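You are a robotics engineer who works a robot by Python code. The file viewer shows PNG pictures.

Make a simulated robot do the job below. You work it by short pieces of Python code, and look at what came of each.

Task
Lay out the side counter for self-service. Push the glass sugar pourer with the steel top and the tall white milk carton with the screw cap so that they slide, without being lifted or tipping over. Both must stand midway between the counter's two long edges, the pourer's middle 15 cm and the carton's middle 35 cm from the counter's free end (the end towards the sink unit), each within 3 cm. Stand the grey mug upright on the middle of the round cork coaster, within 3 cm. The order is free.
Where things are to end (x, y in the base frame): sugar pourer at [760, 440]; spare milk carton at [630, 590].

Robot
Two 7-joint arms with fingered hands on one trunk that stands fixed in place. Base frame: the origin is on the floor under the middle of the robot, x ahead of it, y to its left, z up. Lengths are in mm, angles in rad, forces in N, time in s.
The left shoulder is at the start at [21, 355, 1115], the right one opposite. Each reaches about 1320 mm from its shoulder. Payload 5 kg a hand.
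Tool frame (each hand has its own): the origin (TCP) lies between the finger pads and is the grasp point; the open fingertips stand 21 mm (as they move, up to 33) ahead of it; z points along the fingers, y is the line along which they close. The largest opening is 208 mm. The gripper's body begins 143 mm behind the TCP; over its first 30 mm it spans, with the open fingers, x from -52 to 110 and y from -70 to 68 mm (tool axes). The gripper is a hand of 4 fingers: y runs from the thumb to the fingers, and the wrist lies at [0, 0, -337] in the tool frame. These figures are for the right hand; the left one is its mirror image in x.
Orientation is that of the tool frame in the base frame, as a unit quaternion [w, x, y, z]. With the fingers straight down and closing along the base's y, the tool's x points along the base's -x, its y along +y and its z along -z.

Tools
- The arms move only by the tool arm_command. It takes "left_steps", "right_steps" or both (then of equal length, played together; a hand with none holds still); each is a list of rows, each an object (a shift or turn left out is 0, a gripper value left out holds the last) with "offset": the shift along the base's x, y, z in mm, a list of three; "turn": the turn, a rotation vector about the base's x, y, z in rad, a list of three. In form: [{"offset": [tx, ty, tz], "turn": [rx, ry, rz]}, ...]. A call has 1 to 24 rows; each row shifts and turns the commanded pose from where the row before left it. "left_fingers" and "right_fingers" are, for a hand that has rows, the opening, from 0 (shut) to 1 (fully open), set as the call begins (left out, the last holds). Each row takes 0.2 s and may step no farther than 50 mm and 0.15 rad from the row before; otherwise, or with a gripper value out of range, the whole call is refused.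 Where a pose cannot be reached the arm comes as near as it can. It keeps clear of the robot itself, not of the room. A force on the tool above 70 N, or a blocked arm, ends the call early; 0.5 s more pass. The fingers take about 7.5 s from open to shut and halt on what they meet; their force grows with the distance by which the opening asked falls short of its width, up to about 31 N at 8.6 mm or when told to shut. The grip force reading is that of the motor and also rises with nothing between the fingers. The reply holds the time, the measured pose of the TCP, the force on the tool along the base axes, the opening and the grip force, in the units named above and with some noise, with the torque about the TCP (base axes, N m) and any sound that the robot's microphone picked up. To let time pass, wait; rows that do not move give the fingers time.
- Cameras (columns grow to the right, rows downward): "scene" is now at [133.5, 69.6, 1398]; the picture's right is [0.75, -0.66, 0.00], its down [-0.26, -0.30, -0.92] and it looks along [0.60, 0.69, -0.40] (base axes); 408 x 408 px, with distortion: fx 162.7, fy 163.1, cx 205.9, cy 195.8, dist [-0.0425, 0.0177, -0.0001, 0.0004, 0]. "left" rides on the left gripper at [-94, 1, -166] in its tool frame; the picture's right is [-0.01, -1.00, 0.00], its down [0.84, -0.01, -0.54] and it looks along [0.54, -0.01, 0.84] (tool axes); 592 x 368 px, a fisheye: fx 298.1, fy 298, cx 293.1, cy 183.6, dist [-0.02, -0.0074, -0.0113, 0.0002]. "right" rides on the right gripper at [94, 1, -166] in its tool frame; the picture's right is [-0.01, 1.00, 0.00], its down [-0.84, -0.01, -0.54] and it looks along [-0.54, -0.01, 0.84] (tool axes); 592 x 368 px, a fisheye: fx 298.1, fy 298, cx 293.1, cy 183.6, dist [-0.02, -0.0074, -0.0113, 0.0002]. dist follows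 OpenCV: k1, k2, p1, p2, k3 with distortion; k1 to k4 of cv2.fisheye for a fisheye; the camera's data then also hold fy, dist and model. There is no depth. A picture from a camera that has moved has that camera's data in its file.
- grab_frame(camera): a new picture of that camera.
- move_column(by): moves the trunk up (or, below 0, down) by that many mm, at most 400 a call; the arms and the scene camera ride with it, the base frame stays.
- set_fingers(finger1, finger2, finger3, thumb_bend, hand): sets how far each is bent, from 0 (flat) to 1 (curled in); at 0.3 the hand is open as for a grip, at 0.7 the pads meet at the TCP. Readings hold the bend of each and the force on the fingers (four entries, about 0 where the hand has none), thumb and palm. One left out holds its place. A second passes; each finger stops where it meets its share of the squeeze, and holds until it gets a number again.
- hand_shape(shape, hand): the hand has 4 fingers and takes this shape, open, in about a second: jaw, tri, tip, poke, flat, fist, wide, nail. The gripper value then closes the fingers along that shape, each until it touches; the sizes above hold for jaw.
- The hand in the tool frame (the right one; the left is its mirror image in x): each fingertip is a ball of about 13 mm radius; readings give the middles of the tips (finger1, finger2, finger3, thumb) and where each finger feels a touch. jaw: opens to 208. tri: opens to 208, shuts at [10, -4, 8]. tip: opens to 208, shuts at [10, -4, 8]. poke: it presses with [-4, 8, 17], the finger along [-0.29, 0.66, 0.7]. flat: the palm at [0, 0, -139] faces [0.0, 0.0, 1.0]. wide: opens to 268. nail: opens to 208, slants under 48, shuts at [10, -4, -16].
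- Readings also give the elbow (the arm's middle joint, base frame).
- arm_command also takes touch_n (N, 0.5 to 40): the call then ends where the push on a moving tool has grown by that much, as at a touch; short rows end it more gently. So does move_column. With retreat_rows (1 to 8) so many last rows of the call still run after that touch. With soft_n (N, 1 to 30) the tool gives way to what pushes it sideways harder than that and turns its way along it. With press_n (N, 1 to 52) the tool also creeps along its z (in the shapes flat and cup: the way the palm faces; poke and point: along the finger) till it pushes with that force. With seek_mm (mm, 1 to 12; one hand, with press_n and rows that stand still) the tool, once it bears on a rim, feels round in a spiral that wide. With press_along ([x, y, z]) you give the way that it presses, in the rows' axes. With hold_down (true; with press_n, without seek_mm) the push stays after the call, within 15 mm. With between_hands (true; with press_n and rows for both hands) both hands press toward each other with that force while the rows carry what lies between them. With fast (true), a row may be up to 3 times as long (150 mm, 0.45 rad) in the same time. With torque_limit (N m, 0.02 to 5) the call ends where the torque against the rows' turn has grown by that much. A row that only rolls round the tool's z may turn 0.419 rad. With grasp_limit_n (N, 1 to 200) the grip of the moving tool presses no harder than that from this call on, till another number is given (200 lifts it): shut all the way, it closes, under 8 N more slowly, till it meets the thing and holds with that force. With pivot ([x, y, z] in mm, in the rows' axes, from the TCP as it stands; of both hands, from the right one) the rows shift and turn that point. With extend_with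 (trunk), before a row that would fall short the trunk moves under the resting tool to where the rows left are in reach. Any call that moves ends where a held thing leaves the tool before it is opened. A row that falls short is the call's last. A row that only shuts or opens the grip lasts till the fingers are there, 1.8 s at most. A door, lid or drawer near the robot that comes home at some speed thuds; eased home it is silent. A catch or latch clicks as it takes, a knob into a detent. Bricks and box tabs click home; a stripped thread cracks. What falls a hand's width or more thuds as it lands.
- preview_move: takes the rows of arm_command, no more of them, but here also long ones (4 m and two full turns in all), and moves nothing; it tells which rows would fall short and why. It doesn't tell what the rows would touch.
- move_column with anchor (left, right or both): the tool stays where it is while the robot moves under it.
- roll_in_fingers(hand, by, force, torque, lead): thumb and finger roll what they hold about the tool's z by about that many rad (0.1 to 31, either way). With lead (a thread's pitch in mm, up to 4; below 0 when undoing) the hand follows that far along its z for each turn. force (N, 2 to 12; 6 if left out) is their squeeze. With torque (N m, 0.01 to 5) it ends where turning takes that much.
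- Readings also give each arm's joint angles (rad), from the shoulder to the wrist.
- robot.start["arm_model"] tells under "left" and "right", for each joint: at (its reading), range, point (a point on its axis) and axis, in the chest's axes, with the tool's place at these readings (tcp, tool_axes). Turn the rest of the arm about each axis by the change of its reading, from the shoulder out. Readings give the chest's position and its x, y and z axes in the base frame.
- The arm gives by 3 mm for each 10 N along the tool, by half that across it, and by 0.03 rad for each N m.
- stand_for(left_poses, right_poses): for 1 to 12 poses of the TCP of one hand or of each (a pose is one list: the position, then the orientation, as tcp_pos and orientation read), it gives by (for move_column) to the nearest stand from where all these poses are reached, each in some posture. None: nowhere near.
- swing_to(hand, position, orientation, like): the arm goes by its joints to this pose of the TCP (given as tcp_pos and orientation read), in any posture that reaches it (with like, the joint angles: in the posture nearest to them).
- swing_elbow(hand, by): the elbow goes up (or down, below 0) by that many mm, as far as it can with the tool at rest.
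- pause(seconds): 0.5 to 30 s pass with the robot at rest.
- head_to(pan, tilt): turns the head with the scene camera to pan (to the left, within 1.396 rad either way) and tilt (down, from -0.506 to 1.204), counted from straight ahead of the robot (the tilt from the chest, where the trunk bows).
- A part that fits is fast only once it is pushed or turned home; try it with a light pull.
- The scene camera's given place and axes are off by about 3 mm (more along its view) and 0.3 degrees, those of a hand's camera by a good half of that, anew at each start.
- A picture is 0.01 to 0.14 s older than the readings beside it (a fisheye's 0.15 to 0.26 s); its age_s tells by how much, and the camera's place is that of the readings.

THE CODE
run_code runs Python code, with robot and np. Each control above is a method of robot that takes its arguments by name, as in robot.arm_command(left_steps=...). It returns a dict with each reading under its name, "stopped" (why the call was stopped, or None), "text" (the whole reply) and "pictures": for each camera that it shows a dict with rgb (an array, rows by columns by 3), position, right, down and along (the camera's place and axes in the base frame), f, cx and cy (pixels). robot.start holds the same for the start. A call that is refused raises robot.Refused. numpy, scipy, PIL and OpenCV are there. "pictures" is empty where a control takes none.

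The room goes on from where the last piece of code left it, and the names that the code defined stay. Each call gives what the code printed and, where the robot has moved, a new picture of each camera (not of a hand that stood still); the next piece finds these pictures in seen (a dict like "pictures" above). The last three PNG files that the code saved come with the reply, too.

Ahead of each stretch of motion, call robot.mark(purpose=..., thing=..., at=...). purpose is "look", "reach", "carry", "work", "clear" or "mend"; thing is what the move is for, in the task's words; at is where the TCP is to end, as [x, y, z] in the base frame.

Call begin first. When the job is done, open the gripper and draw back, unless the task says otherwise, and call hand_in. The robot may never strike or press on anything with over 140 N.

Request:
begin()

```text
The code runs in /workdir/runs/start0.
t: 0.0
left_tcp_pos: [260.3, 702.3, 1265.5]
left_orientation: [0.0, -0.368, 0.93, 0.0]
left_wrist_force: [0.7, -0.6, -0.3]
left_ft_torque: [-0.01, 0.02, 0.01]
left_opening: 207.8
left_gripper_force: 0.0
left_shape: jaw
left_bend: [0.3, 0.3, 0.3, 0.3]
left_finger forces: [0.0, 0.0, 0.1, 0.1, 0.1, 0.0]
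left_fingertips: [[-29.1, 116.7, 7.8], [29.8, 117.6, 7.8], [28.9, -117.0, 8.4], [-29.7, -117.0, 8.6]]
left_joint angles: [0.7, 2.241, -0.084, 1.862, -0.808, 2.011, -0.623]
left_elbow: [-151.8, 755.4, 1378.3]
right_tcp_pos: [449.5, -751.9, 1195.5]
right_orientation: [0.0, 0.0, 1.0, 0.0]
right_wrist_force: [0.6, 0.0, 0.2]
right_ft_torque: [-0.01, -0.02, 0.0]
right_opening: 208.0
right_gripper_force: 0.0
right_shape: jaw
right_bend: [0.3, 0.3, 0.3, 0.3]
right_finger forces: [0.0, 0.1, 0.1, 0.1, 0.0, 0.1]
right_fingertips: [[29.2, 115.6, 8.9], [-29.5, 116.1, 9.8], [-28.7, -115.9, 9.5], [29.3, -116.9, 8.1]]
right_joint angles: [0.216, 2.37, -0.126, 1.658, -0.78, 1.632, 1.541]
right_elbow: [-19.0, -715.6, 1477.7]
trunk travel left (down, up): [-493.0, 128.0]
chest position: [1.2, -1.2, 1115.1]
chest axes: [[1.0, 0.0, -0.0056], [0.0, 1.0, 0.0], [0.0056, 0.0, 1.0]]
head pan, tilt: [0.85, 0.412]
at 0 s; pictures: scene, right, left
```

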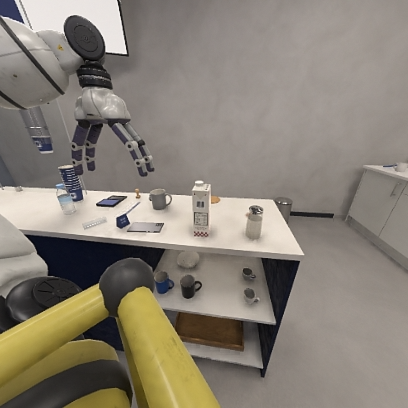

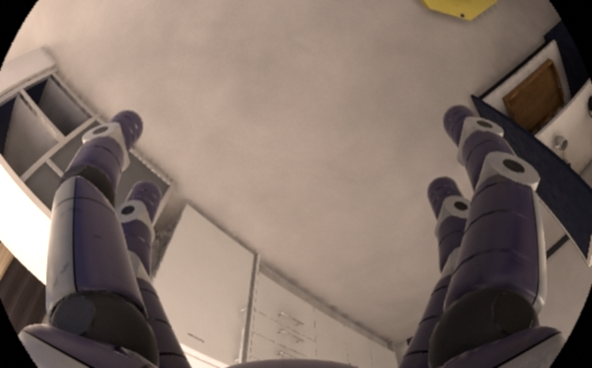

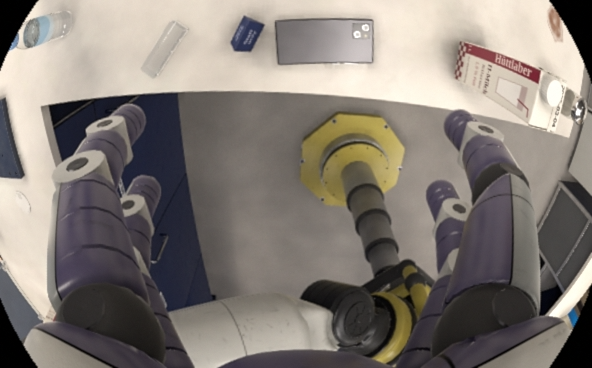

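```python
from PIL import Image
import cv2
print(robot.start.keys())
for k,p in robot.start['pictures'].items():
    print(k,{a:(b if a!='rgb' else b.shape) for a,b in p.items()})
print(robot.start['arm_model'])
S0=robot.start['pictures']
im=Image.fromarray(S0['scene']['rgb'])
im.crop((30,140,330,290)).resize((1500,750),Image.BICUBIC).save('a.png')
Image.fromarray(S0['left']['rgb']).resize((1480,920),Image.BICUBIC).save('b.png')
```

```text
dict_keys(['stopped', 'text', 't', 'left_tcp_pos', 'left_orientation', 'left_wrist_force', 'left_ft_torque', 'left_opening', 'left_gripper_force', 'left_shape', 'left_bend', 'left_finger forces', 'left_fingertips', 'left_joint angles', 'left_elbow', 'right_tcp_pos', 'right_orientation', 'right_wrist_force', 'right_ft_torque', 'right_opening', 'right_gripper_force', 'right_shape', 'right_bend', 'right_finger forces', 'right_fingertips', 'right_joint angles', 'right_elbow', 'trunk travel left (down, up)', 'chest position', 'chest axes', 'head pan, tilt', 'pictures', 'arm_model'])
scene {'position': array([ 133.5,   69.6, 1398. ]), 'right': array([ 0.7515, -0.6597,  0.    ]), 'down': array([-0.2638, -0.3005, -0.9166]), 'along': array([ 0.6047,  0.6888, -0.3998]), 'f': 162.7, 'cx': 205.9, 'cy': 195.8, 'fy': 163.1, 'dist': array([-0.0425,  0.0177, -0.0001,  0.0004,  0.    ]), 'model': 'radial', 'age_s': 0.022, 'rgb': (408, 408, 3)}
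right {'position': array([ 354.5, -753. , 1361.5]), 'right': array([ 0.0139,  0.9999, -0.0019]), 'down': array([ 0.8428, -0.0107,  0.5381]), 'along': array([ 0.538 , -0.009 , -0.8429]), 'f': 298.1, 'cx': 293.1, 'cy': 183.6, 'fy': 298.0, 'dist': array([-0.02  , -0.0074, -0.0113,  0.0002]), 'model': 'fisheye', 'age_s': 0.221, 'rgb': (368, 592, 3)}
left {'position': array([ 329.1,  767. , 1433. ]), 'right': array([ 6.942e-01, -7.198e-01, -1.000e-04]), 'down': array([-0.6066, -0.5852,  0.538 ]), 'along': array([-0.3873, -0.3734, -0.8429]), 'f': 298.1, 'cx': 293.1, 'cy': 183.6, 'fy': 298.0, 'dist': array([-0.02  , -0.0074, -0.0113,  0.0002]), 'model': 'fisheye', 'age_s': 0.227, 'rgb': (368, 592, 3)}
{'left': {'at': [0.69935, 2.2403, -0.08395, 1.86174, -0.80791, 2.00992, -0.62378], 'range': [[-1.15192, 2.96706], [-0.40143, 2.56563], [-2.56563, 2.56563], [0.03491, 2.51327], [-2.86234, 2.86234], [-2.00713, 2.00713], [-3.00197, 3.00197]], 'point': [[20.0, 268.6, 0.0], [20.0, 355.3, 0.0], [-41.0, 475.2, 72.6], [-153.6, 756.8, 264.0], [-25.9, 758.9, 352.0], [257.3, 702.9, 489.5], [257.6, 702.9, 434.5]], 'axis': [[0.0, -1.0, 0.0], [0.7653, 0.0, 0.6437], [0.3995, -0.7842, -0.4749], [0.4389, 0.6184, -0.6519], [-0.8856, 0.1751, -0.4301], [0.1935, 0.9811, 0.0009], [-0.0055, 0.0001, 1.0]], 'slides': [False, False, False, False, False, False, False], 'tcp': [259.2, 702.9, 152.4], 'tool_axes': [[-0.7301, -0.6834, -0.0039], [-0.6833, 0.7301, -0.0039], [0.0055, -0.0001, -1.0]]}, 'right': {'at': [0.21607, 2.37051, -0.12531, 1.65736, -0.78034, 1.63171, 1.54182], 'range': [[-1.15192, 2.96706], [-0.40143, 2.56563], [-2.56563, 2.56563], [0.03491, 2.51327], [-2.86234, 2.86234], [-2.00713, 2.00713], [-3.00197, 3.00197]], 'point': [[20.0, -268.6, 0.0], [20.0, -355.4, 0.0], [-3.5, -461.9, 107.1], [-21.6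, -713.8, 361.7], [126.0, -744.3, 398.1], [445.1, -753.5, 419.3], [445.4, -753.5, 364.3]], 'axis': [[0.0, -1.0, 0.0], [-0.9768, 0.0, -0.2143], [-0.1537, -0.6969, 0.7005], [-0.0262, 0.7115, 0.7021], [0.9974, -0.0289, 0.0665], [0.029, 0.9996, 0.0002], [0.0056, 0.0001, -1.0]], 'slides': [False, False, False, False, False, False, False], 'tcp': [446.9, -753.5, 82.2], 'tool_axes': [[-1.0, 0.0, -0.0056], [0.0, 1.0, 0.0001], [0.0056, 0.0001, -1.0]]}}
at 0 s; pictures: a.png, b.png
```

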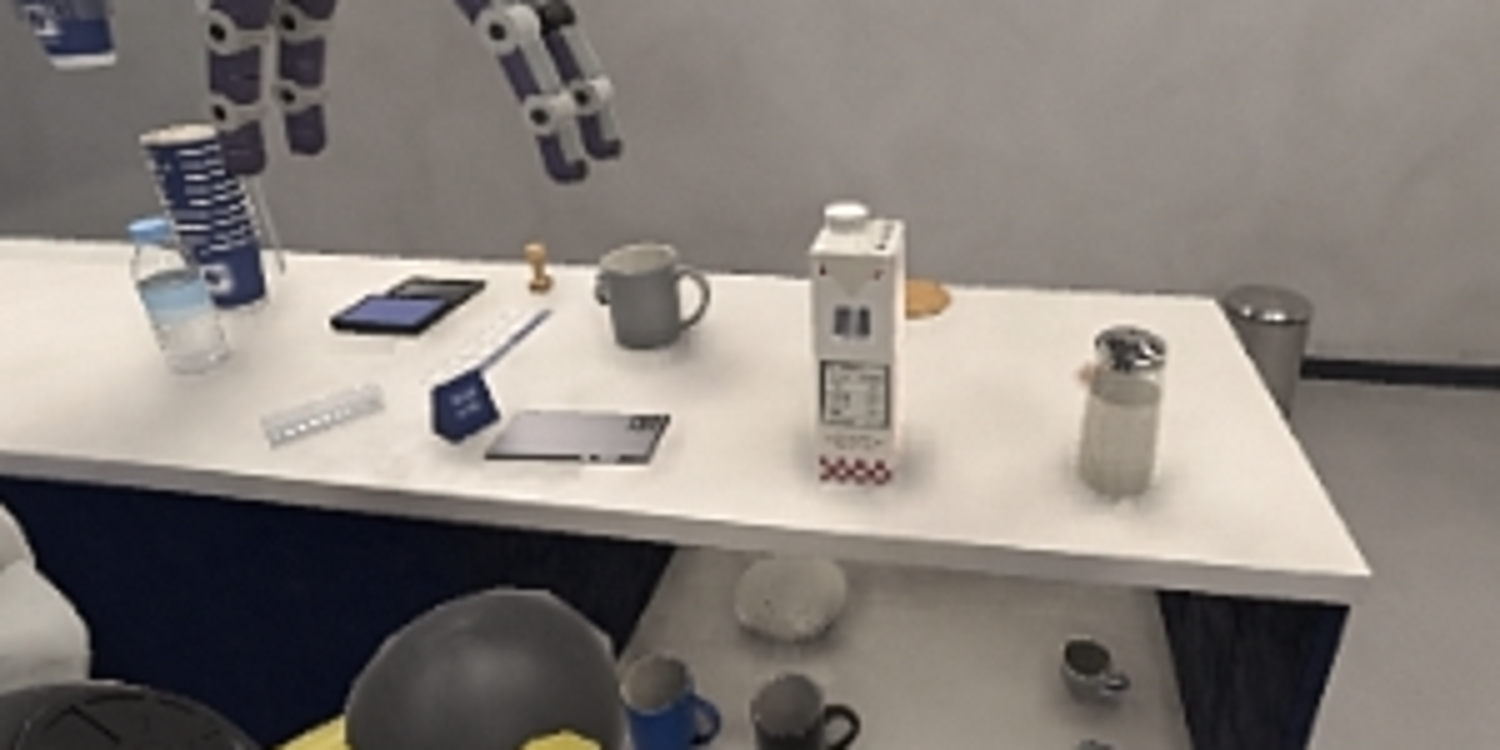

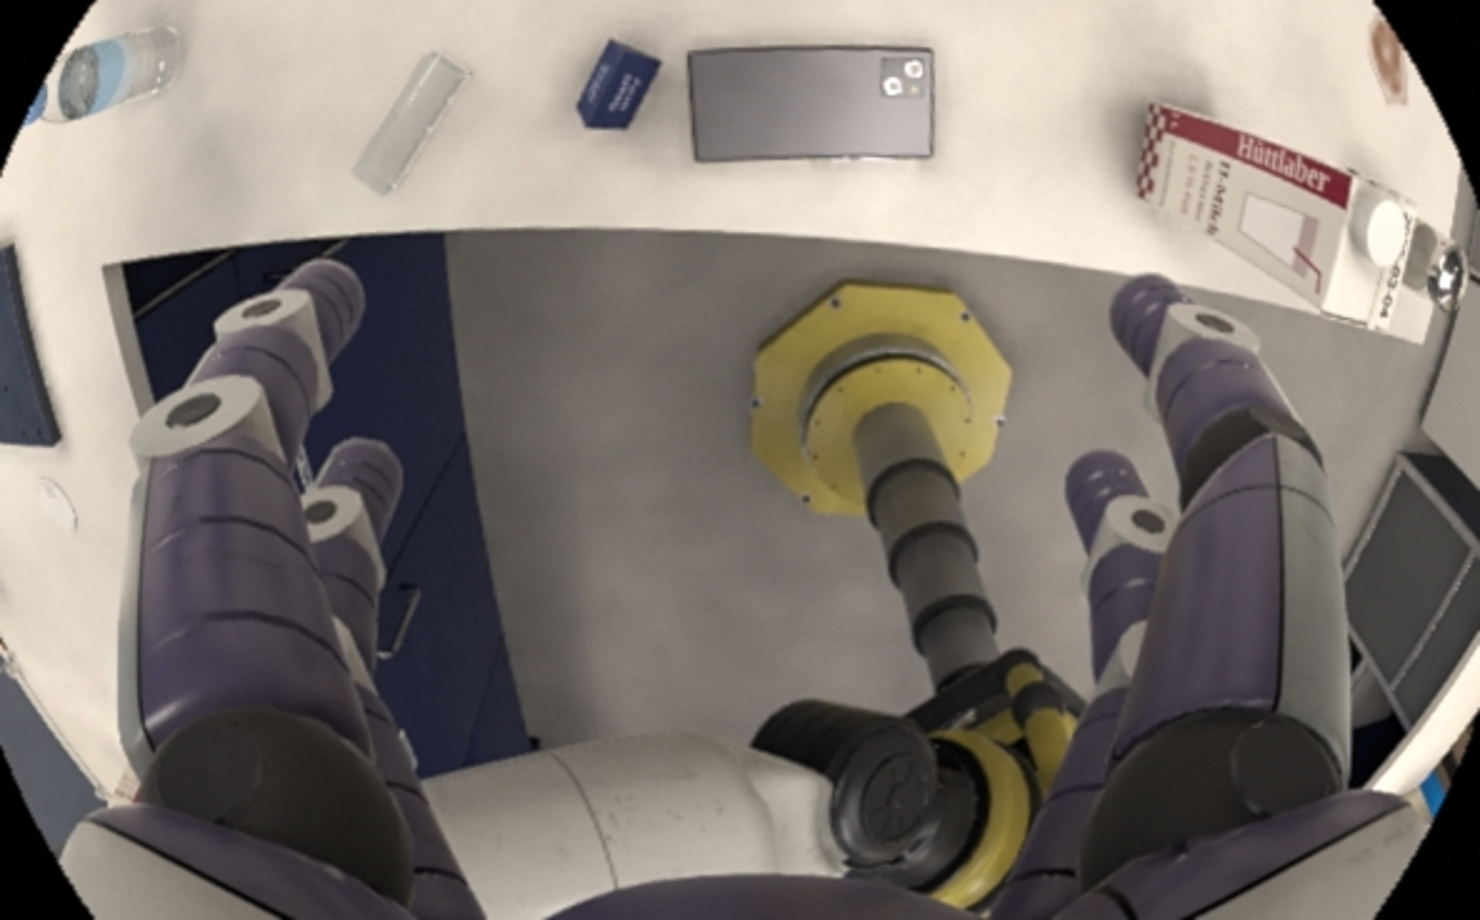

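```python
from scipy.spatial.transform import Rotation as R
def KD(c):
    return np.array([[c['f'],0,c['cx']],[0,c['fy'],c['cy']],[0,0,1.]]),np.array(c['dist'],float)
def ray(c,u,v):
    K,D=KD(c); p=np.array([[[u,v]]],float)
    if c['model']=='fisheye': x,y=cv2.fisheye.undistortPoints(p,K,D.reshape(4,1))[0,0]
    else: x,y=cv2.undistortPointsIter(p,K,D,None,None,(3,100,1e-9))[0,0]
    d=x*c['right']+y*c['down']+c['along']
    return np.array(c['position'],float),d/np.linalg.norm(d)
def onz(c,u,v,z):
    o,d=ray(c,u,v); return o+d*(z-o[2])/d[2]
def proj(c,P):
    P=np.atleast_2d(np.array(P,float))-c['position']
    Q=np.stack([P@c['right'],P@c['down'],P@c['along']],1)
    K,D=KD(c)
    if c['model']=='fisheye': return cv2.fisheye.projectPoints(Q.reshape(-1,1,3),np.zeros(3),np.zeros(3),K,D.reshape(4,1))[0][:,0]
    return cv2.projectPoints(Q,np.zeros(3),np.zeros(3),K,D)[0][:,0]
def tri(obs):
    A=np.zeros((3,3));b=np.zeros(3);rs=[]
    for c,u,v in obs:
        o,d=ray(c,u,v);M=np.eye(3)-np.outer(d,d);A+=M;b+=M@o;rs.append((o,M))
    p=np.linalg.solve(A,b)
    return p.round(1),[round(float(np.linalg.norm(M@(p-o))),1) for o,M in rs]
def avg(cam,n=6):
    fs=[robot.grab_frame(camera=cam)['pictures'][cam] for i in range(n)]
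    c=dict(fs[-1]); c['rgb']=np.mean([f['rgb'].astype(float) for f in fs],0).round().astype(np.uint8); return c
def zoom(c,box,s,name,pts=None,grid=10):
    from PIL import ImageDraw
    x0,y0,x1,y1=box
    im=Image.fromarray(c['rgb']).crop(box).resize((int((x1-x0)*s),int((y1-y0)*s)),Image.BICUBIC)
    d=ImageDraw.Draw(im)
    for x in range(-(-x0//grid)*grid,x1,grid):
        X=(x-x0+.5)*s; d.line([(X,0),(X,8)],fill='red'); d.text((X+2,8),str(x),fill='red')
    for y in range(-(-y0//grid)*grid,y1,grid):
        Y=(y-y0+.5)*s; d.line([(0,Y),(8,Y)],fill='red'); d.text((10,Y-4),str(y),fill='red')
    if pts is not None:
        for u,v in proj(c,pts):
            X=(u-x0+.5)*s;Y=(v-y0+.5)*s; d.ellipse([X-1.5,Y-1.5,X+1.5,Y+1.5],fill=(0,255,0))
    im.save(name)
sc=avg('scene'); lc=avg('left')
fa=lambda X,Y:(30+X/5-.5,140+Y/5-.5)
fb=lambda X,Y:(X/2.5-.5,Y/2.5-.5)
for a,b in [((486,458),(696,161)),((648,461),(932,156)),((671,414),(933,48)),((522,410),(688,52)),((846,207),(1386,232)),((1369,574),(1424,343)),((1131,335),(1455,278))]:
    print(tri([(sc,*fa(*a)),(lc,*fb(*b))]))
zoom(sc,(135,170,315,270),8,'a.png')
zoom(lc,(430,0,592,160),6,'b.png')
```

```text
(array([257.9, 731.4, 978.5]), [0.9, 0.9])
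(array([363.3, 633.3, 980.1]), [1.7, 1.7])
(array([411.2, 683.7, 982.4]), [0.7, 0.7])
(array([305.9, 781.3, 983.1]), [0.3, 0.3])
(array([ 507.7,  538.7, 1198.7]), [0.7, 0.7])
(array([688.3, 171.7, 976.4]), [0.1, 0.1])
(array([ 643.9,  361.6, 1108.6]), [2.2, 2.2])
at 0 s; pictures: a.png, b.png
```

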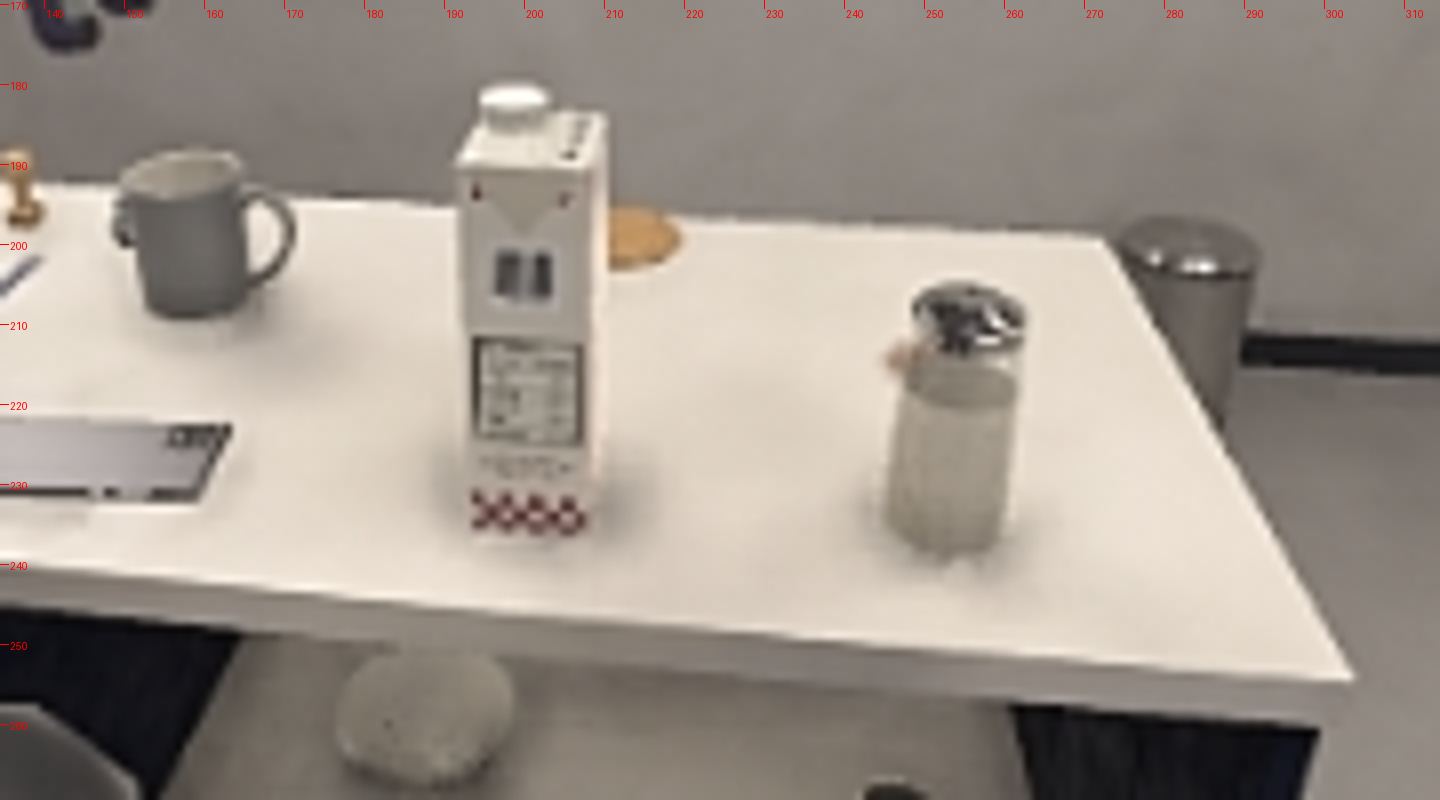

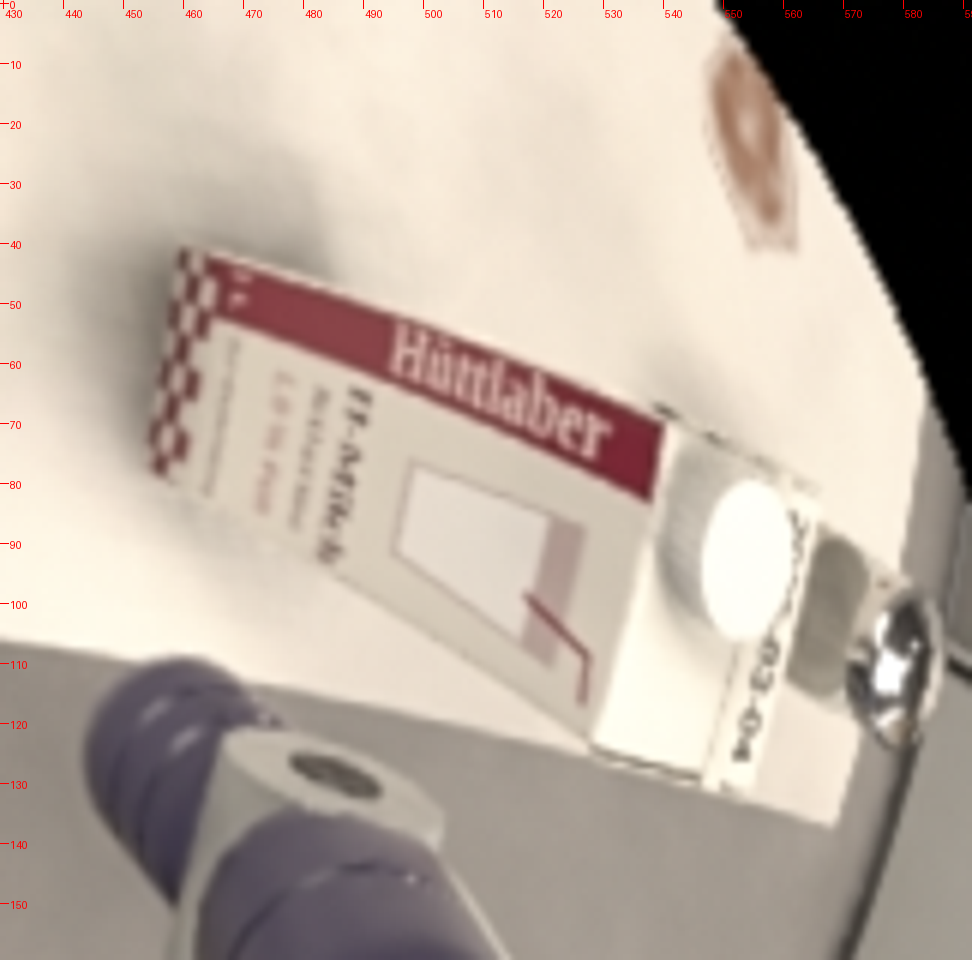

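```python
np.set_printoptions(precision=1,suppress=True)
ZT=974
fa=lambda X,Y:(135+X/8-.5,170+Y/8-.5)
fb=lambda X,Y:(430+X/6-.5,Y/6-.5)
for n,a in dict(nearcorner=(1353,679),farcorner=(1103,238),nearedge=(0,567),faredge=(350,200),cartonBL=(468,535),cartonBR=(588,540),pourfront=(945,558),mugfront=(195,320),coastR=(682,238),coastFront=(620,270),coastBack=(620,206),stain=(895,358),thing=(122,245)).items():
    print(n,onz(sc,*fa(*a),ZT))
for n,a in dict(nearcorner=(834,827),edge=(0,637),endedge=(925,400),c1=(180,247),c2=(145,475),stain=(748,130)).items():
    print('L',n,onz(lc,*fb(*a),ZT))
for a,b in [((514,96),(749,560)),((457,166),(590,748)),((1353,679),(834,827)),((590,168),(748,797)),((608,115),(820,490))]:
    print(tri([(sc,*fa(*a)),(lc,*fb(*b))]))
zoom(sc,(90,175,180,240),14,'a.png')
zoom(sc,(230,195,280,245),18,'b.png')
```

```text
nearcorner [691.8 171.3 974. ]
farcorner [1051.7  485.4  974. ]
nearedge [262.3 653.  974. ]
faredge [650.9 937.6 974. ]
cartonBL [456.7 519.1 974. ]
cartonBR [500.9 474.9 974. ]
pourfront [626.9 344.  974. ]
mugfront [457.3 829.4 974. ]
coastR [804.2 703.1 974. ]
coastFront [729.5 693.9 974. ]
coastBack [810.9 780.4 974. ]
stain [775.  482.1 974. ]
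thing [470.2 978.8 974. ]
L nearcorner [687.3 168.7 974. ]
L edge [394.7 505.4 974. ]
L endedge [838.4 295.7 974. ]
L c1 [512.7 560.3 974. ]
L c2 [461.3 514.  974. ]
L stain [776.6 452.4 974. ]
(array([ 507.7,  537.4, 1197.5]), [0.4, 0.4])
(array([ 458.6,  517.5, 1180.4]), [1.1, 1.1])
(array([686.6, 170.8, 976.6]), [1.1, 1.1])
(array([ 497.9,  471.9, 1182. ]), [0.1, 0.1])
(array([ 552. ,  518.7, 1181.9]), [0.3, 0.3])
at 0 s; pictures: a.png, b.png
```

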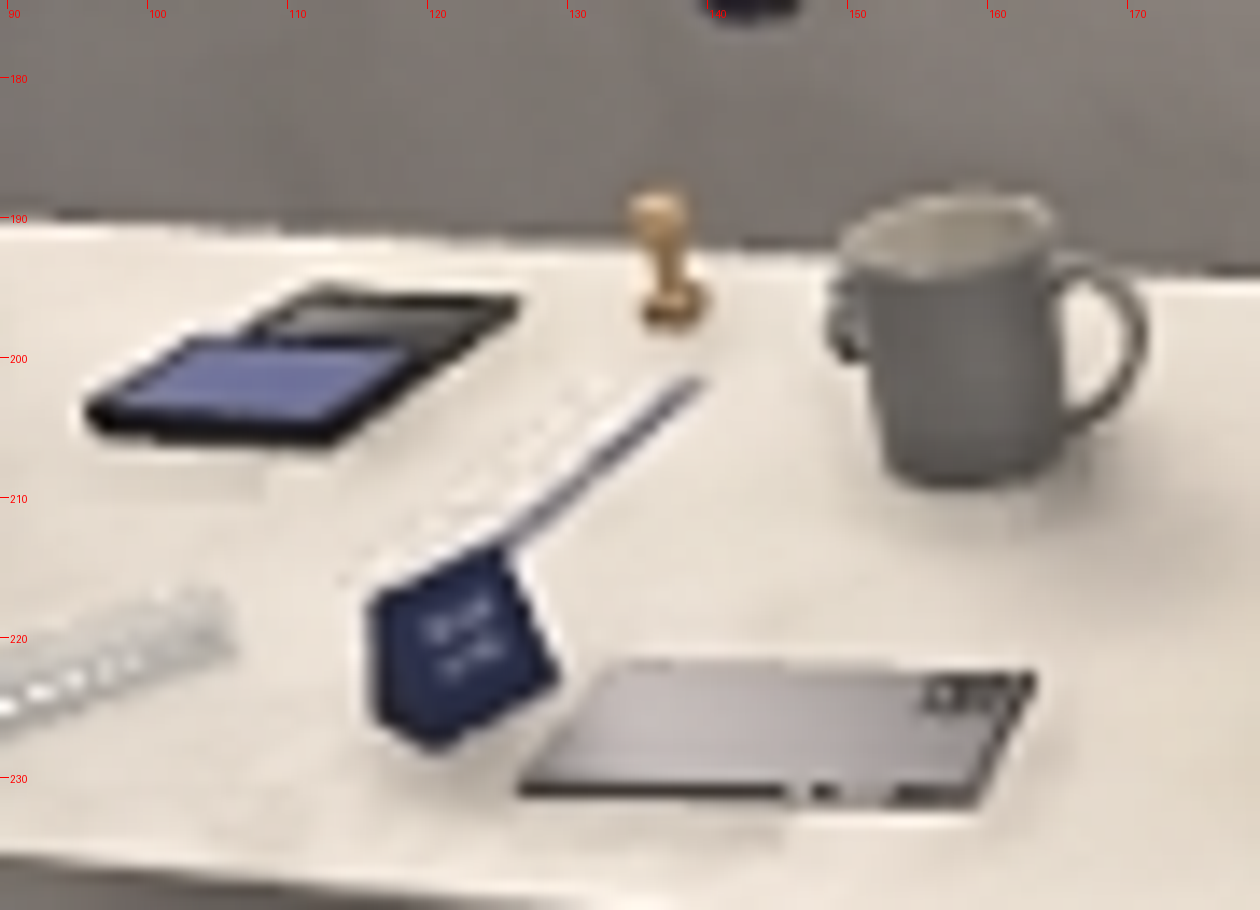

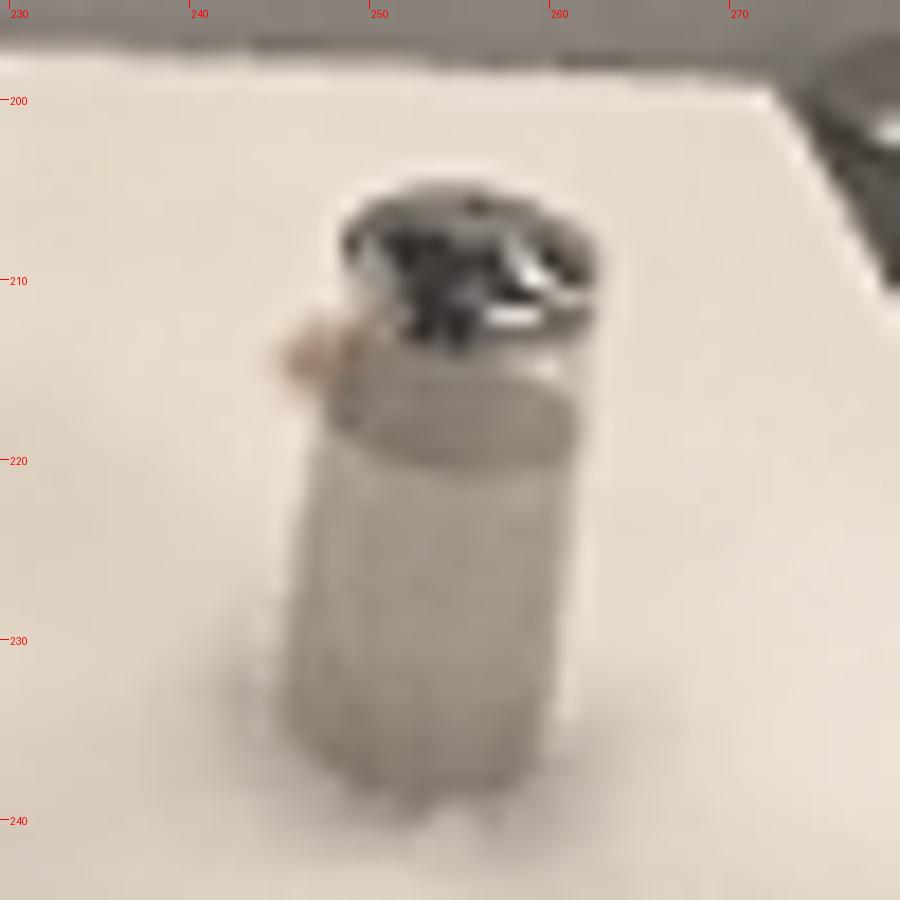

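```python
def circ(x,y,z,r,n=36):
    a=np.linspace(0,2*np.pi,n,endpoint=False); return np.stack([x+r*np.cos(a),y+r*np.sin(a),np.full(n,z)],1)
ZT=975
pts=np.vstack([circ(473,862,ZT,39),circ(473,862,ZT+97,41),circ(768,733,ZT+4,50),circ(652,358,ZT,29),circ(652,358,ZT+125,27)])
zoom(sc,(135,170,275,250),10,'a.png',pts)
def Rq(q): return R.from_quat([q[1],q[2],q[3],q[0]])
def qR(r): x,y,z,w=r.as_quat(); return [w,x,y,z]
DOWN=Rq([0,0,1,0])
def ori(yaw,tilt=0):  # tilt: fingers lean toward the heading yaw
    return R.from_euler('z',yaw,degrees=True)*R.from_euler('y',-tilt,degrees=True)*DOWN
cmd={h:(np.array(robot.start[h+'_tcp_pos'],float),Rq(robot.start[h+'_orientation'])) for h in('left','right')}
def long_rows(h,wps):
    p,r=cmd[h];rows=[]
    for P,Q in wps:
        P=np.array(P,float);rows.append(dict(offset=(P-p).tolist(),turn=(Q*r.inv()).as_rotvec().tolist()));p,r=P,Q
    return rows
print((cmd['left'][1]*DOWN.inv()).as_rotvec(degrees=True), ori(42,20).as_matrix()*100)
print(robot.preview_move(left_steps=long_rows('left',[((473,862,1190),ori(-23)),((473,862,1035),ori(-23)),((473,862,1090),ori(-23)),((768,733,1090),ori(-23)),((768,733,1040),ori(-23)),((768,733,1200),ori(-23))]))['text'])
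print(robot.preview_move(right_steps=long_rows('right',[((540,270,1080),ori(36,20)),((575,302,1012),ori(36,20)),((703,396,1012),ori(36,20)),((560,340,1030),ori(38,20)),((430,450,1012),ori(42,20)),((573,537,1012),ori(42,20))]))['text'])
```

```text
[ 0.   0.  43.2] [[-69.8 -66.9  25.4]
 [-62.9  74.3  22.9]
 [-34.2  -0.  -94. ]]
every row is in reach
left fingertips at the last pose, as now bent (base frame): [[842.0, 830.0, 1193.0], [788.0, 853.0, 1193.0], [697.0, 637.0, 1193.0], [750.0, 615.0, 1193.0]]
right hand would fall short: row 1, 2, 3, 4, 5, 6 (row 1: joint 2 at its end (1 is at the shoulder); short by 377.0 mm and 0.262 rad; no clear posture reaches the last pose from here; with extend_with the robot looks for a place from which the rows are in reach)
right fingertips at the last pose, as now bent (base frame): [[477.0, 605.0, 993.0], [517.0, 642.0, 1013.0], [672.0, 470.0, 1013.0], [632.0, 432.0, 994.0]]
at 0 s; pictures: scene, a.png
```

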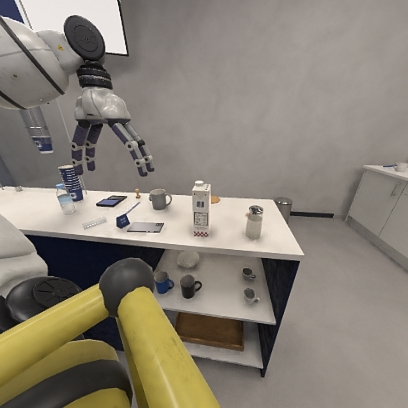

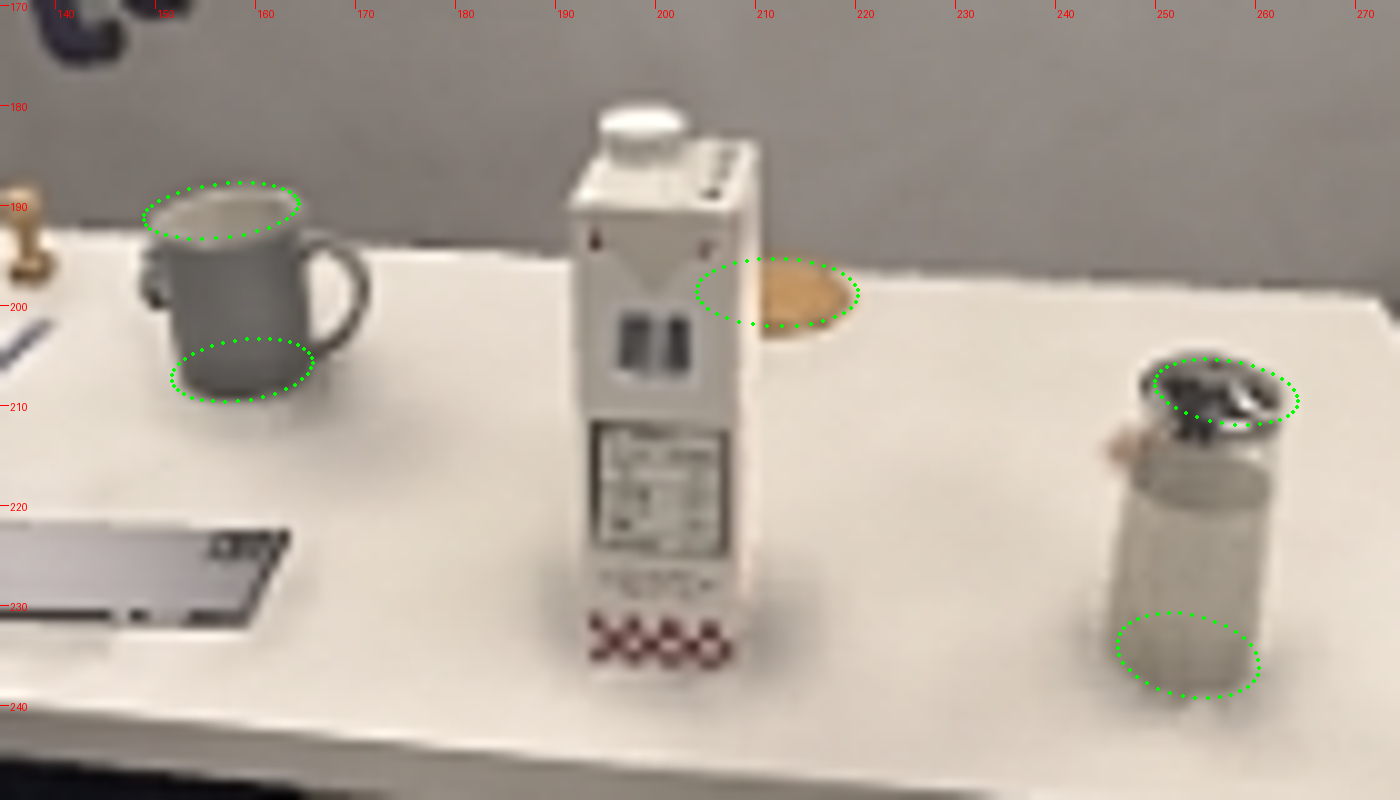

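```python
from scipy.optimize import least_squares
AM=robot.start['arm_model']; CP=np.array(robot.start['chest position']); CA=np.array(robot.start['chest axes']).T
def fk(h,q,dz=0,allp=False):
    m=AM[h];Rm=np.eye(3);t=np.zeros(3);P=[]
    for i in range(7):
        a=np.array(m['axis'][i]);a/=np.linalg.norm(a);p=np.array(m['point'][i])
        P.append(CA@(Rm@p+t)+CP+[0,0,dz])
        Ri=cv2.Rodrigues(a*(q[i]-m['at'][i]))[0]
        t=Rm@(p-Ri@p)+t;Rm=Rm@Ri
    p=CA@(Rm@np.array(m['tcp'])+t)+CP+[0,0,dz];M=CA@Rm@np.array(m['tool_axes']).T
    return (p,M,np.array(P)) if allp else (p,M)
def ik(h,P,Q,q0,dz=0,w=1.0):
    rg=np.array(AM[h]['range']);Qm=Q.as_matrix();q0=np.clip(q0,rg[:,0]+1e-3,rg[:,1]-1e-3)
    def f(q):
        p,M=fk(h,q,dz);return np.r_[p-P,200*(M-Qm).ravel(),w*(q-q0)]
    s=least_squares(f,q0,bounds=(rg[:,0],rg[:,1]),max_nfev=60)
    return s.x,np.linalg.norm(s.fun[:12])
print(fk('left',AM['left']['at']))
np.set_printoptions(precision=2,suppress=True)
def ori2(head,tilt,roll): return ori(head,tilt)*R.from_euler('z',roll,degrees=True)
for tilt in(15,20,30,45):
  for roll in (0,90,180,270):
    ps=[list(p)+qR(ori2(hd,tilt,roll)) for p,hd in [((575,302,1012),36),((703,396,1012),36),((430,450,1012),42),((573,537,1012),42)]]
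    print(tilt,roll,robot.stand_for(left_poses=ps)['text'][:150])
ps=[list(p)+qR(ori2(hd,45,0)) for p,hd in [((575,302,1012),36),((703,396,1012),36)]]
print(robot.stand_for(right_poses=ps)['text'])
```

```text
(array([ 261.3,  701.7, 1266. ]), array([[-0.7, -0.7, -0. ],
       [-0.7,  0.7, -0. ],
       [ 0. , -0. , -1. ]]))
15 0 by: 0.0
15 90 by: 0.0
15 180 by: 0.0
15 270 by: 0.0
20 0 by: 0.0
20 90 by: 0.0
20 180 by: 0.0
20 270 by: 0.0
30 0 by: -100.0
30 90 by: -100.0
30 180 by: -100.0
30 270 by: -100.0
45 0 by: -200.0
45 90 by: -200.0
45 180 by: -200.0
45 270 by: -200.0
by: 0.0
at 0 s; pictures: scene
```

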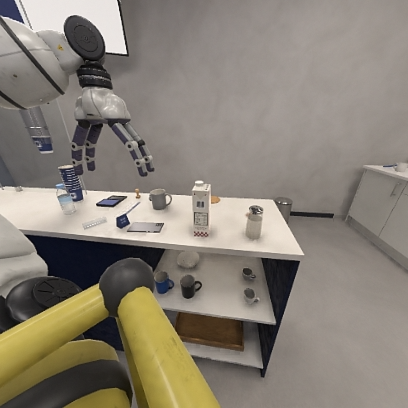

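```python
push=[((575,302,1012),ori2(36,20,180)),((703,396,1012),ori2(36,20,180)),((540,330,1030),ori2(38,20,180)),((425,445,1012),ori2(42,20,180)),((573,537,1012),ori2(42,20,180))]
A=[((473,862,1190),ori(-23)),((473,862,1035),ori(-23)),((768,733,1040),ori(-60)),((768,733,1260),ori(-60)),((575,302,1260),ori2(36,20,180))]+push
B=[((473,862,1190),ori(157)),((473,862,1035),ori(157)),((768,733,1040),ori(157)),((768,733,1260),ori(157)),((575,302,1260),ori2(36,20,180))]+push
from scipy.spatial.transform import Slerp
def simik(W,q=None,st=None):
    q=np.array(AM['left']['at']) if q is None else np.array(q);p,r=st or cmd['left']
    for P,Q in W:
        P=np.array(P,float);rv=(Q*r.inv()).as_rotvec()
        for s in np.linspace(0,1,7)[1:]:
            q,e=ik('left',p+(P-p)*s,R.from_rotvec(rv*s)*r,q,w=3)
        print(P,q,round(e,1),fk('left',q,allp=True)[2][3].round());p,r=P,Q
for W in (A,B):
    print(robot.preview_move(left_steps=long_rows('left',W))['text']); simik(W)
```

```text
left hand would fall short: row 7, 10 (row 7: joint 1, 7 at its end (1 is at the shoulder); short by 29.0 mm and 0.0 rad; another posture of the arm reaches the last pose; with extend_with the robot looks for a place from which the rows are in reach)
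left fingertips at the last pose, as now bent (base frame): [[634.0, 434.0, 995.0], [675.0, 471.0, 1015.0], [518.0, 645.0, 1015.0], [478.0, 608.0, 995.0]]
[ 473.  862. 1190.] [ 0.09  2.04  0.2   1.41 -1.13  1.91 -2.03] 0.0 [  37.  804. 1356.]
[ 473.  862. 1035.] [ 0.31  1.83 -0.05  1.63 -1.3   1.82 -1.92] 0.0 [  18.  848. 1247.]
[ 768.  733. 1040.] [-0.74  2.36  0.54  1.09 -0.92  1.54 -2.62] 0.0 [ 297.  700. 1370.]
[ 768.  733. 1260.] [-0.79  2.57  0.71  0.52 -0.95  1.95 -2.83] 0.1 [ 355.  611. 1404.]
[ 575.  302. 1260.] [-0.64  2.47  1.4   1.81 -1.13  1.86 -3.  ] 0.1 [ 282.  642. 1447.]
[ 575.  302. 1012.] [-0.85  2.38  1.25  2.18 -1.37  1.58 -2.76] 0.0 [ 328.  679. 1364.]
[ 703.  396. 1012.] [-1.06  2.29  1.37  1.94 -1.57  1.67 -3.  ] 15.4 [ 345.  712. 1284.]
[ 540.  330. 1030.] [-1.05  2.29  1.55  2.24 -1.39  1.8  -2.7 ] 0.0 [ 337.  714. 1294.]
[ 425.  445. 1012.] [-0.98  1.96  1.58  2.49 -1.31  1.88 -2.7 ] 0.0 [ 209.  813. 1240.]
[ 573.  537. 1012.] [-1.06  1.94  1.49  2.19 -1.57  1.84 -3.  ] 16.5 [ 214.  816. 1217.]
left hand would fall short: row 5, 6, 7, 8, 9, 10 (row 5: joint 2, 7 at its end (1 is at the shoulder); short by 24.0 mm and 0.052 rad; another posture of the arm reaches the last pose; with extend_with the robot looks for a place from which the rows are in reach)
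left fingertips at the last pose, as now bent (base frame): [[634.0, 434.0, 995.0], [675.0, 471.0, 1015.0], [518.0, 645.0, 1015.0], [478.0, 608.0, 995.0]]
[ 473.  862. 1190.] [ 0.05  2.47 -0.32  1.41 -0.65  1.55  0.82] 0.0 [  38.  680. 1508.]
[ 473.  862. 1035.] [ 0.06  2.38 -0.42  1.63 -0.74  1.29  0.9 ] 0.0 [  36.  716. 1475.]
[ 768.  733. 1040.] [-0.65  2.57  0.1   1.09 -0.52  1.38  0.98] 0.0 [ 311.  629. 1434.]
[ 768.  733. 1260.] [-0.79  2.57  0.71  0.52 -0.95  1.95  0.95] 0.2 [ 355.  611. 1404.]
[ 575.  302. 1260.] [-0.27  2.57  0.89  1.81 -0.88  1.54  3.  ] 24.7 [ 164.  607. 1535.]
[ 575.  302. 1012.] [-0.33  2.57  0.58  2.12 -0.95  1.06  3.  ] 62.2 [ 193.  615. 1519.]
[ 703.  396. 1012.] [-0.5   2.57  0.58  1.89 -1.12  1.13  3.  ] 16.1 [ 260.  615. 1484.]
[ 540.  330. 1030.] [-0.19  2.57  0.49  2.19 -0.91  1.06  3.  ] 56.3 [ 140.  617. 1537.]
[ 425.  445. 1012.] [ 0.18  2.57  0.13  2.46 -0.93  0.98  3.  ] 31.6 [ -18.  627. 1545.]
[ 573.  537. 1012.] [-0.09  2.57  0.12  2.17 -1.09  0.95  2.99] 0.0 [ 100.  628. 1539.]
at 0 s; pictures: scene
```

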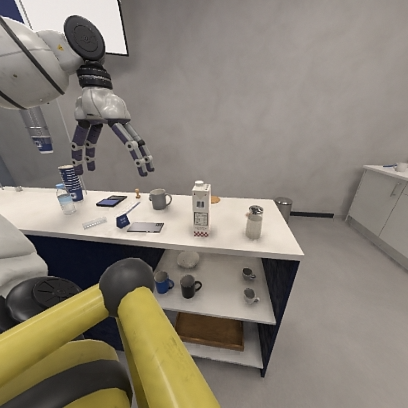

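```python
def ori3(head,tilt,lean,roll=180):
    return R.from_euler('z',head,degrees=True)*R.from_euler('x',lean,degrees=True)*R.from_euler('y',-tilt,degrees=True)*DOWN*R.from_euler('z',roll,degrees=True)
import time
for tilt in (15,20,25):
  for lean in (-12,0,12):
    t0=time.time()
    push=[((575,302,1012),ori3(36,tilt,lean)),((703,396,1012),ori3(36,tilt,lean)),((540,330,1030),ori3(38,tilt,lean)),((432,452,1012),ori3(42,tilt,lean)),((573,537,1012),ori3(42,tilt,lean))]
    A=[((473,862,1190),ori(-23)),((473,862,1035),ori(-23)),((768,733,1040),ori(-50)),((768,733,1200),ori(-50)),((575,302,1200),push[0][1])]+push
    print(tilt,lean,robot.preview_move(left_steps=long_rows('left',A))['text'].split('\n')[0][:170],round(time.time()-t0,1))
```

```text
15 -12 left hand would fall short: row 7, 10 (row 7: joint 1, 7 at its end (1 is at the shoulder); short by 41.0 mm and 0.0 rad; another posture of the arm reaches the last pose 1.8
15 0 left hand would fall short: row 7, 8, 10 (row 7: joint 1, 7 at its end (1 is at the shoulder); short by 51.0 mm and 0.0 rad; another posture of the arm reaches the last p 1.6
15 12 left hand would fall short: row 7, 8, 10 (row 7: joint 1, 7 at its end (1 is at the shoulder); short by 63.0 mm and 0.017 rad; another posture of the arm reaches the last 1.4
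20 -12 left hand would fall short: row 7, 9, 10 (row 7: joint 7 at its end (1 is at the shoulder); short by 15.0 mm and 0.0 rad; another posture of the arm reaches the last pose 1.5
20 0 left hand would fall short: row 7, 10 (row 7: joint 1, 7 at its end (1 is at the shoulder); short by 29.0 mm and 0.0 rad; another posture of the arm reaches the last pose 1.5
20 12 left hand would fall short: row 7, 8, 10 (row 7: joint 1, 7 at its end (1 is at the shoulder); short by 50.0 mm and 0.0 rad; another posture of the arm reaches the last p 1.4
25 -12 left hand would fall short: row 9, 10 (row 9: joint 4 at its end (1 is at the shoulder); short by 74.0 mm and 0.035 rad; another posture of the arm reaches the last pose; 1.7
25 0 left hand would fall short: row 7, 9, 10 (row 7: joint 7 at its end (1 is at the shoulder); short by 4.0 mm and 0.0 rad; another posture of the arm reaches the last pose; 1.8
25 12 left hand would fall short: row 7, 10 (row 7: joint 7 at its end (1 is at the shoulder); short by 36.0 mm and 0.0 rad; another posture of the arm reaches the last pose; w 1.7
at 0 s; pictures: scene
```

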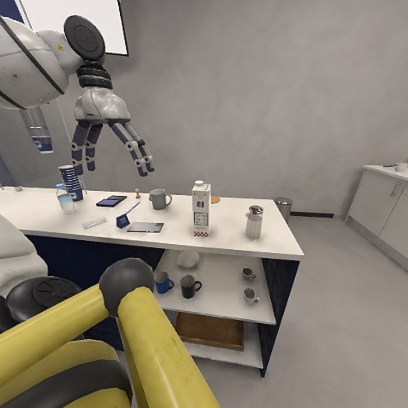

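```python
RG=np.array(AM['left']['range'])
def jac(q,dz):
    m=AM['left'];Rm=np.eye(3);t=np.zeros(3);P=[];Ax=[]
    for i in range(7):
        a=np.array(m['axis'][i]);a/=np.linalg.norm(a);p=np.array(m['point'][i])
        P.append(CA@(Rm@p+t)+CP+[0,0,dz]);Ax.append(CA@Rm@a)
        Ri=cv2.Rodrigues(a*(q[i]-m['at'][i]))[0]
        t=Rm@(p-Ri@p)+t;Rm=Rm@Ri
    p=CA@(Rm@np.array(m['tcp'])+t)+CP+[0,0,dz];M=CA@Rm@np.array(m['tool_axes']).T
    P=np.array(P);Ax=np.array(Ax)
    return p,M,np.vstack([np.cross(Ax,p-P).T/300,Ax.T]),P
def ikm(P,Q,q,dz=0,n=80):
    q=np.array(q,float);Qm=Q.as_matrix()
    for it in range(n):
        p,M,J,pts=jac(q,dz);e=np.r_[(P-p)/300,cv2.Rodrigues(Qm@M.T)[0].ravel()]
        Jp=J.T@np.linalg.inv(J@J.T+1e-4*np.eye(6))
        lo=q-RG[:,0];hi=RG[:,1]-q;lo[3]=hi[3]=9;mn=min(lo.min(),hi.min())
        g=np.exp(-(lo-mn)/.05)-np.exp(-(hi-mn)/.05)
        dq=Jp@e+(np.eye(7)-Jp@J)@g*(.1 if it<n-4 else 0)
        q+=dq*min(1,.3/np.abs(dq).max())
    mg=np.minimum(q-RG[:,0],RG[:,1]-q)
    return q,mg.min(),mg.argmin()+1,np.linalg.norm(e),pts[3]
PP=[((575,302,1012),36),((703,396,1012),36),((432,452,1012),42),((573,537,1012),42)]
for name,q0,roll,tl in [('A',[-.85,2.38,1.25,2.18,-1.37,1.58,-2.76],180,(20,30,40)),('B',[-.33,2.5,.58,2.12,-.95,1.06,3],180,(20,30,40)),('top',[-.5,2.3,1,2.1,-1.2,1.3,0],0,(35,55))]:
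  for dz in (100,0,-100,-200):
    for tilt in tl:
        rs=[ikm(np.array(p,float),ori3(h,tilt,0,roll),q0,dz) for p,h in PP]
        print(name,dz,tilt,[(round(r[1],2),int(r[2])) for r in rs],rs[2][4].round())
```

```text
A 100 20 [(np.float64(0.17), 2), (np.float64(0.0), 7), (np.float64(-0.07), 4), (np.float64(-0.02), 7)] [ 172.  809. 1392.]
A 100 30 [(np.float64(0.12), 2), (np.float64(0.17), 7), (np.float64(-0.17), 4), (np.float64(0.15), 4)] [ 195.  775. 1447.]
A 100 40 [(np.float64(0.05), 2), (np.float64(0.17), 2), (np.float64(-0.25), 4), (np.float64(0.05), 4)] [ 251.  738. 1462.]
A 0 20 [(np.float64(0.19), 2), (np.float64(-0.07), 7), (np.float64(0.03), 4), (np.float64(-0.08), 7)] [ 162.  808. 1303.]
A 0 30 [(np.float64(0.15), 2), (np.float64(0.05), 7), (np.float64(-0.07), 4), (np.float64(0.02), 7)] [ 142.  775. 1378.]
A 0 40 [(np.float64(0.09), 2), (np.float64(0.19), 7), (np.float64(-0.17), 4), (np.float64(0.1), 4)] [ 165.  745. 1411.]
A -100 20 [(np.float64(0.17), 7), (np.float64(-0.14), 7), (np.float64(0.15), 7), (np.float64(-0.13), 7)] [ 151.  795. 1239.]
A -100 30 [(np.float64(0.14), 2), (np.float64(-0.05), 7), (np.float64(0.07), 4), (np.float64(-0.06), 7)] [ 125.  774. 1286.]
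A -100 40 [(np.float64(0.09), 2), (np.float64(0.07), 7), (np.float64(-0.03), 4), (np.float64(0.03), 7)] [ 102.  742. 1337.]
A -200 20 [(np.float64(0.08), 7), (np.float64(-0.21), 7), (np.float64(0.06), 7), (np.float64(-0.18), 7)] [ 142.  773. 1181.]
A -200 30 [(np.float64(0.11), 2), (np.float64(-0.15), 7), (np.float64(0.1), 7), (np.float64(-0.14), 7)] [ 118.  761. 1209.]
A -200 40 [(np.float64(0.07), 2), (np.float64(-0.07), 7), (np.float64(0.14), 4), (np.float64(-0.09), 7)] [  88.  741. 1242.]
B 100 20 [(np.float64(-0.38), 7), (np.float64(-0.17), 7), (np.float64(-0.33), 7), (np.float64(-0.13), 7)] [  84.  484. 1705.]
B 100 30 [(np.float64(-0.63), 7), (np.float64(-0.42), 7), (np.float64(-0.81), 7), (np.float64(-0.48), 7)] [ 120.  591. 1657.]
B 100 40 [(np.float64(-1.04), 7), (np.float64(-0.65), 7), (np.float64(-1.02), 7), (np.float64(-0.54), 7)] [ 239.  718. 1499.]
B 0 20 [(np.float64(-0.24), 7), (np.float64(-0.07), 7), (np.float64(-0.13), 7), (np.float64(-0.0), 7)] [  -3.  574. 1575.]
B 0 30 [(np.float64(-0.41), 7), (np.float64(-0.24), 7), (np.float64(-0.31), 7), (np.float64(-0.2), 7)] [ -24.  488. 1606.]
B 0 40 [(np.float64(-0.63), 7), (np.float64(-0.49), 7), (np.float64(-0.58), 7), (np.float64(-0.51), 7)] [ -39.  359. 1622.]
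B -100 20 [(np.float64(-0.15), 7), (np.float64(-0.0), 7), (np.float64(-0.03), 7), (np.float64(0.08), 7)] [ -41.  616. 1449.]
B -100 30 [(np.float64(-0.27), 7), (np.float64(-0.12), 7), (np.float64(-0.14), 7), (np.float64(-0.05), 7)] [ -72.  566. 1470.]
B -100 40 [(np.float64(-0.42), 7), (np.float64(-0.29), 7), (np.float64(-0.29), 7), (np.float64(-0.23), 7)] [-101.  497. 1490.]
B -200 20 [(np.float64(-0.09), 7), (np.float64(0.05), 7), (np.float64(0.03), 7), (np.float64(0.14), 7)] [ -45.  638. 1335.]
B -200 30 [(np.float64(-0.17), 7), (np.float64(-0.03), 7), (np.float64(-0.04), 7), (np.float64(0.05), 7)] [ -80.  606. 1348.]
B -200 40 [(np.float64(-0.27), 7), (np.float64(-0.15), 7), (np.float64(-0.14), 7), (np.float64(-0.07), 7)] [-114.  564. 1361.]
top 100 35 [(np.float64(0.08), 2), (np.float64(0.19), 2), (np.float64(-0.21), 4), (np.float64(0.1), 4)] [ 221.  759. 1455.]
top 100 55 [(np.float64(-0.08), 2), (np.float64(0.1), 2), (np.float64(-0.33), 4), (np.float64(-0.06), 4)] [ 368.  639. 1459.]
top 0 35 [(np.float64(0.12), 2), (np.float64(0.22), 2), (np.float64(-0.12), 4), (np.float64(0.16), 4)] [ 147.  758. 1401.]
top 0 55 [(np.float64(-0.04), 2), (np.float64(0.16), 2), (np.float64(-0.29), 4), (np.float64(-0.04), 4)] [ 250.  677. 1438.]
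top -100 35 [(np.float64(0.12), 2), (np.float64(0.22), 2), (np.float64(0.02), 4), (np.float64(0.27), 4)] [  87.  747. 1335.]
top -100 55 [(np.float64(-0.01), 2), (np.float64(0.17), 2), (np.float64(-0.18), 4), (np.float64(0.04), 4)] [ 138.  699. 1374.]
top -200 35 [(np.float64(0.09), 2), (np.float64(0.17), 2), (np.float64(0.19), 4), (np.float64(0.35), 2)] [  46.  727. 1264.]
top -200 55 [(np.float64(0.01), 2), (np.float64(0.16), 2), (np.float64(-0.02), 4), (np.float64(0.17), 4)] [  61.  701. 1288.]
at 0 s; pictures: none, as the robot has not moved
```

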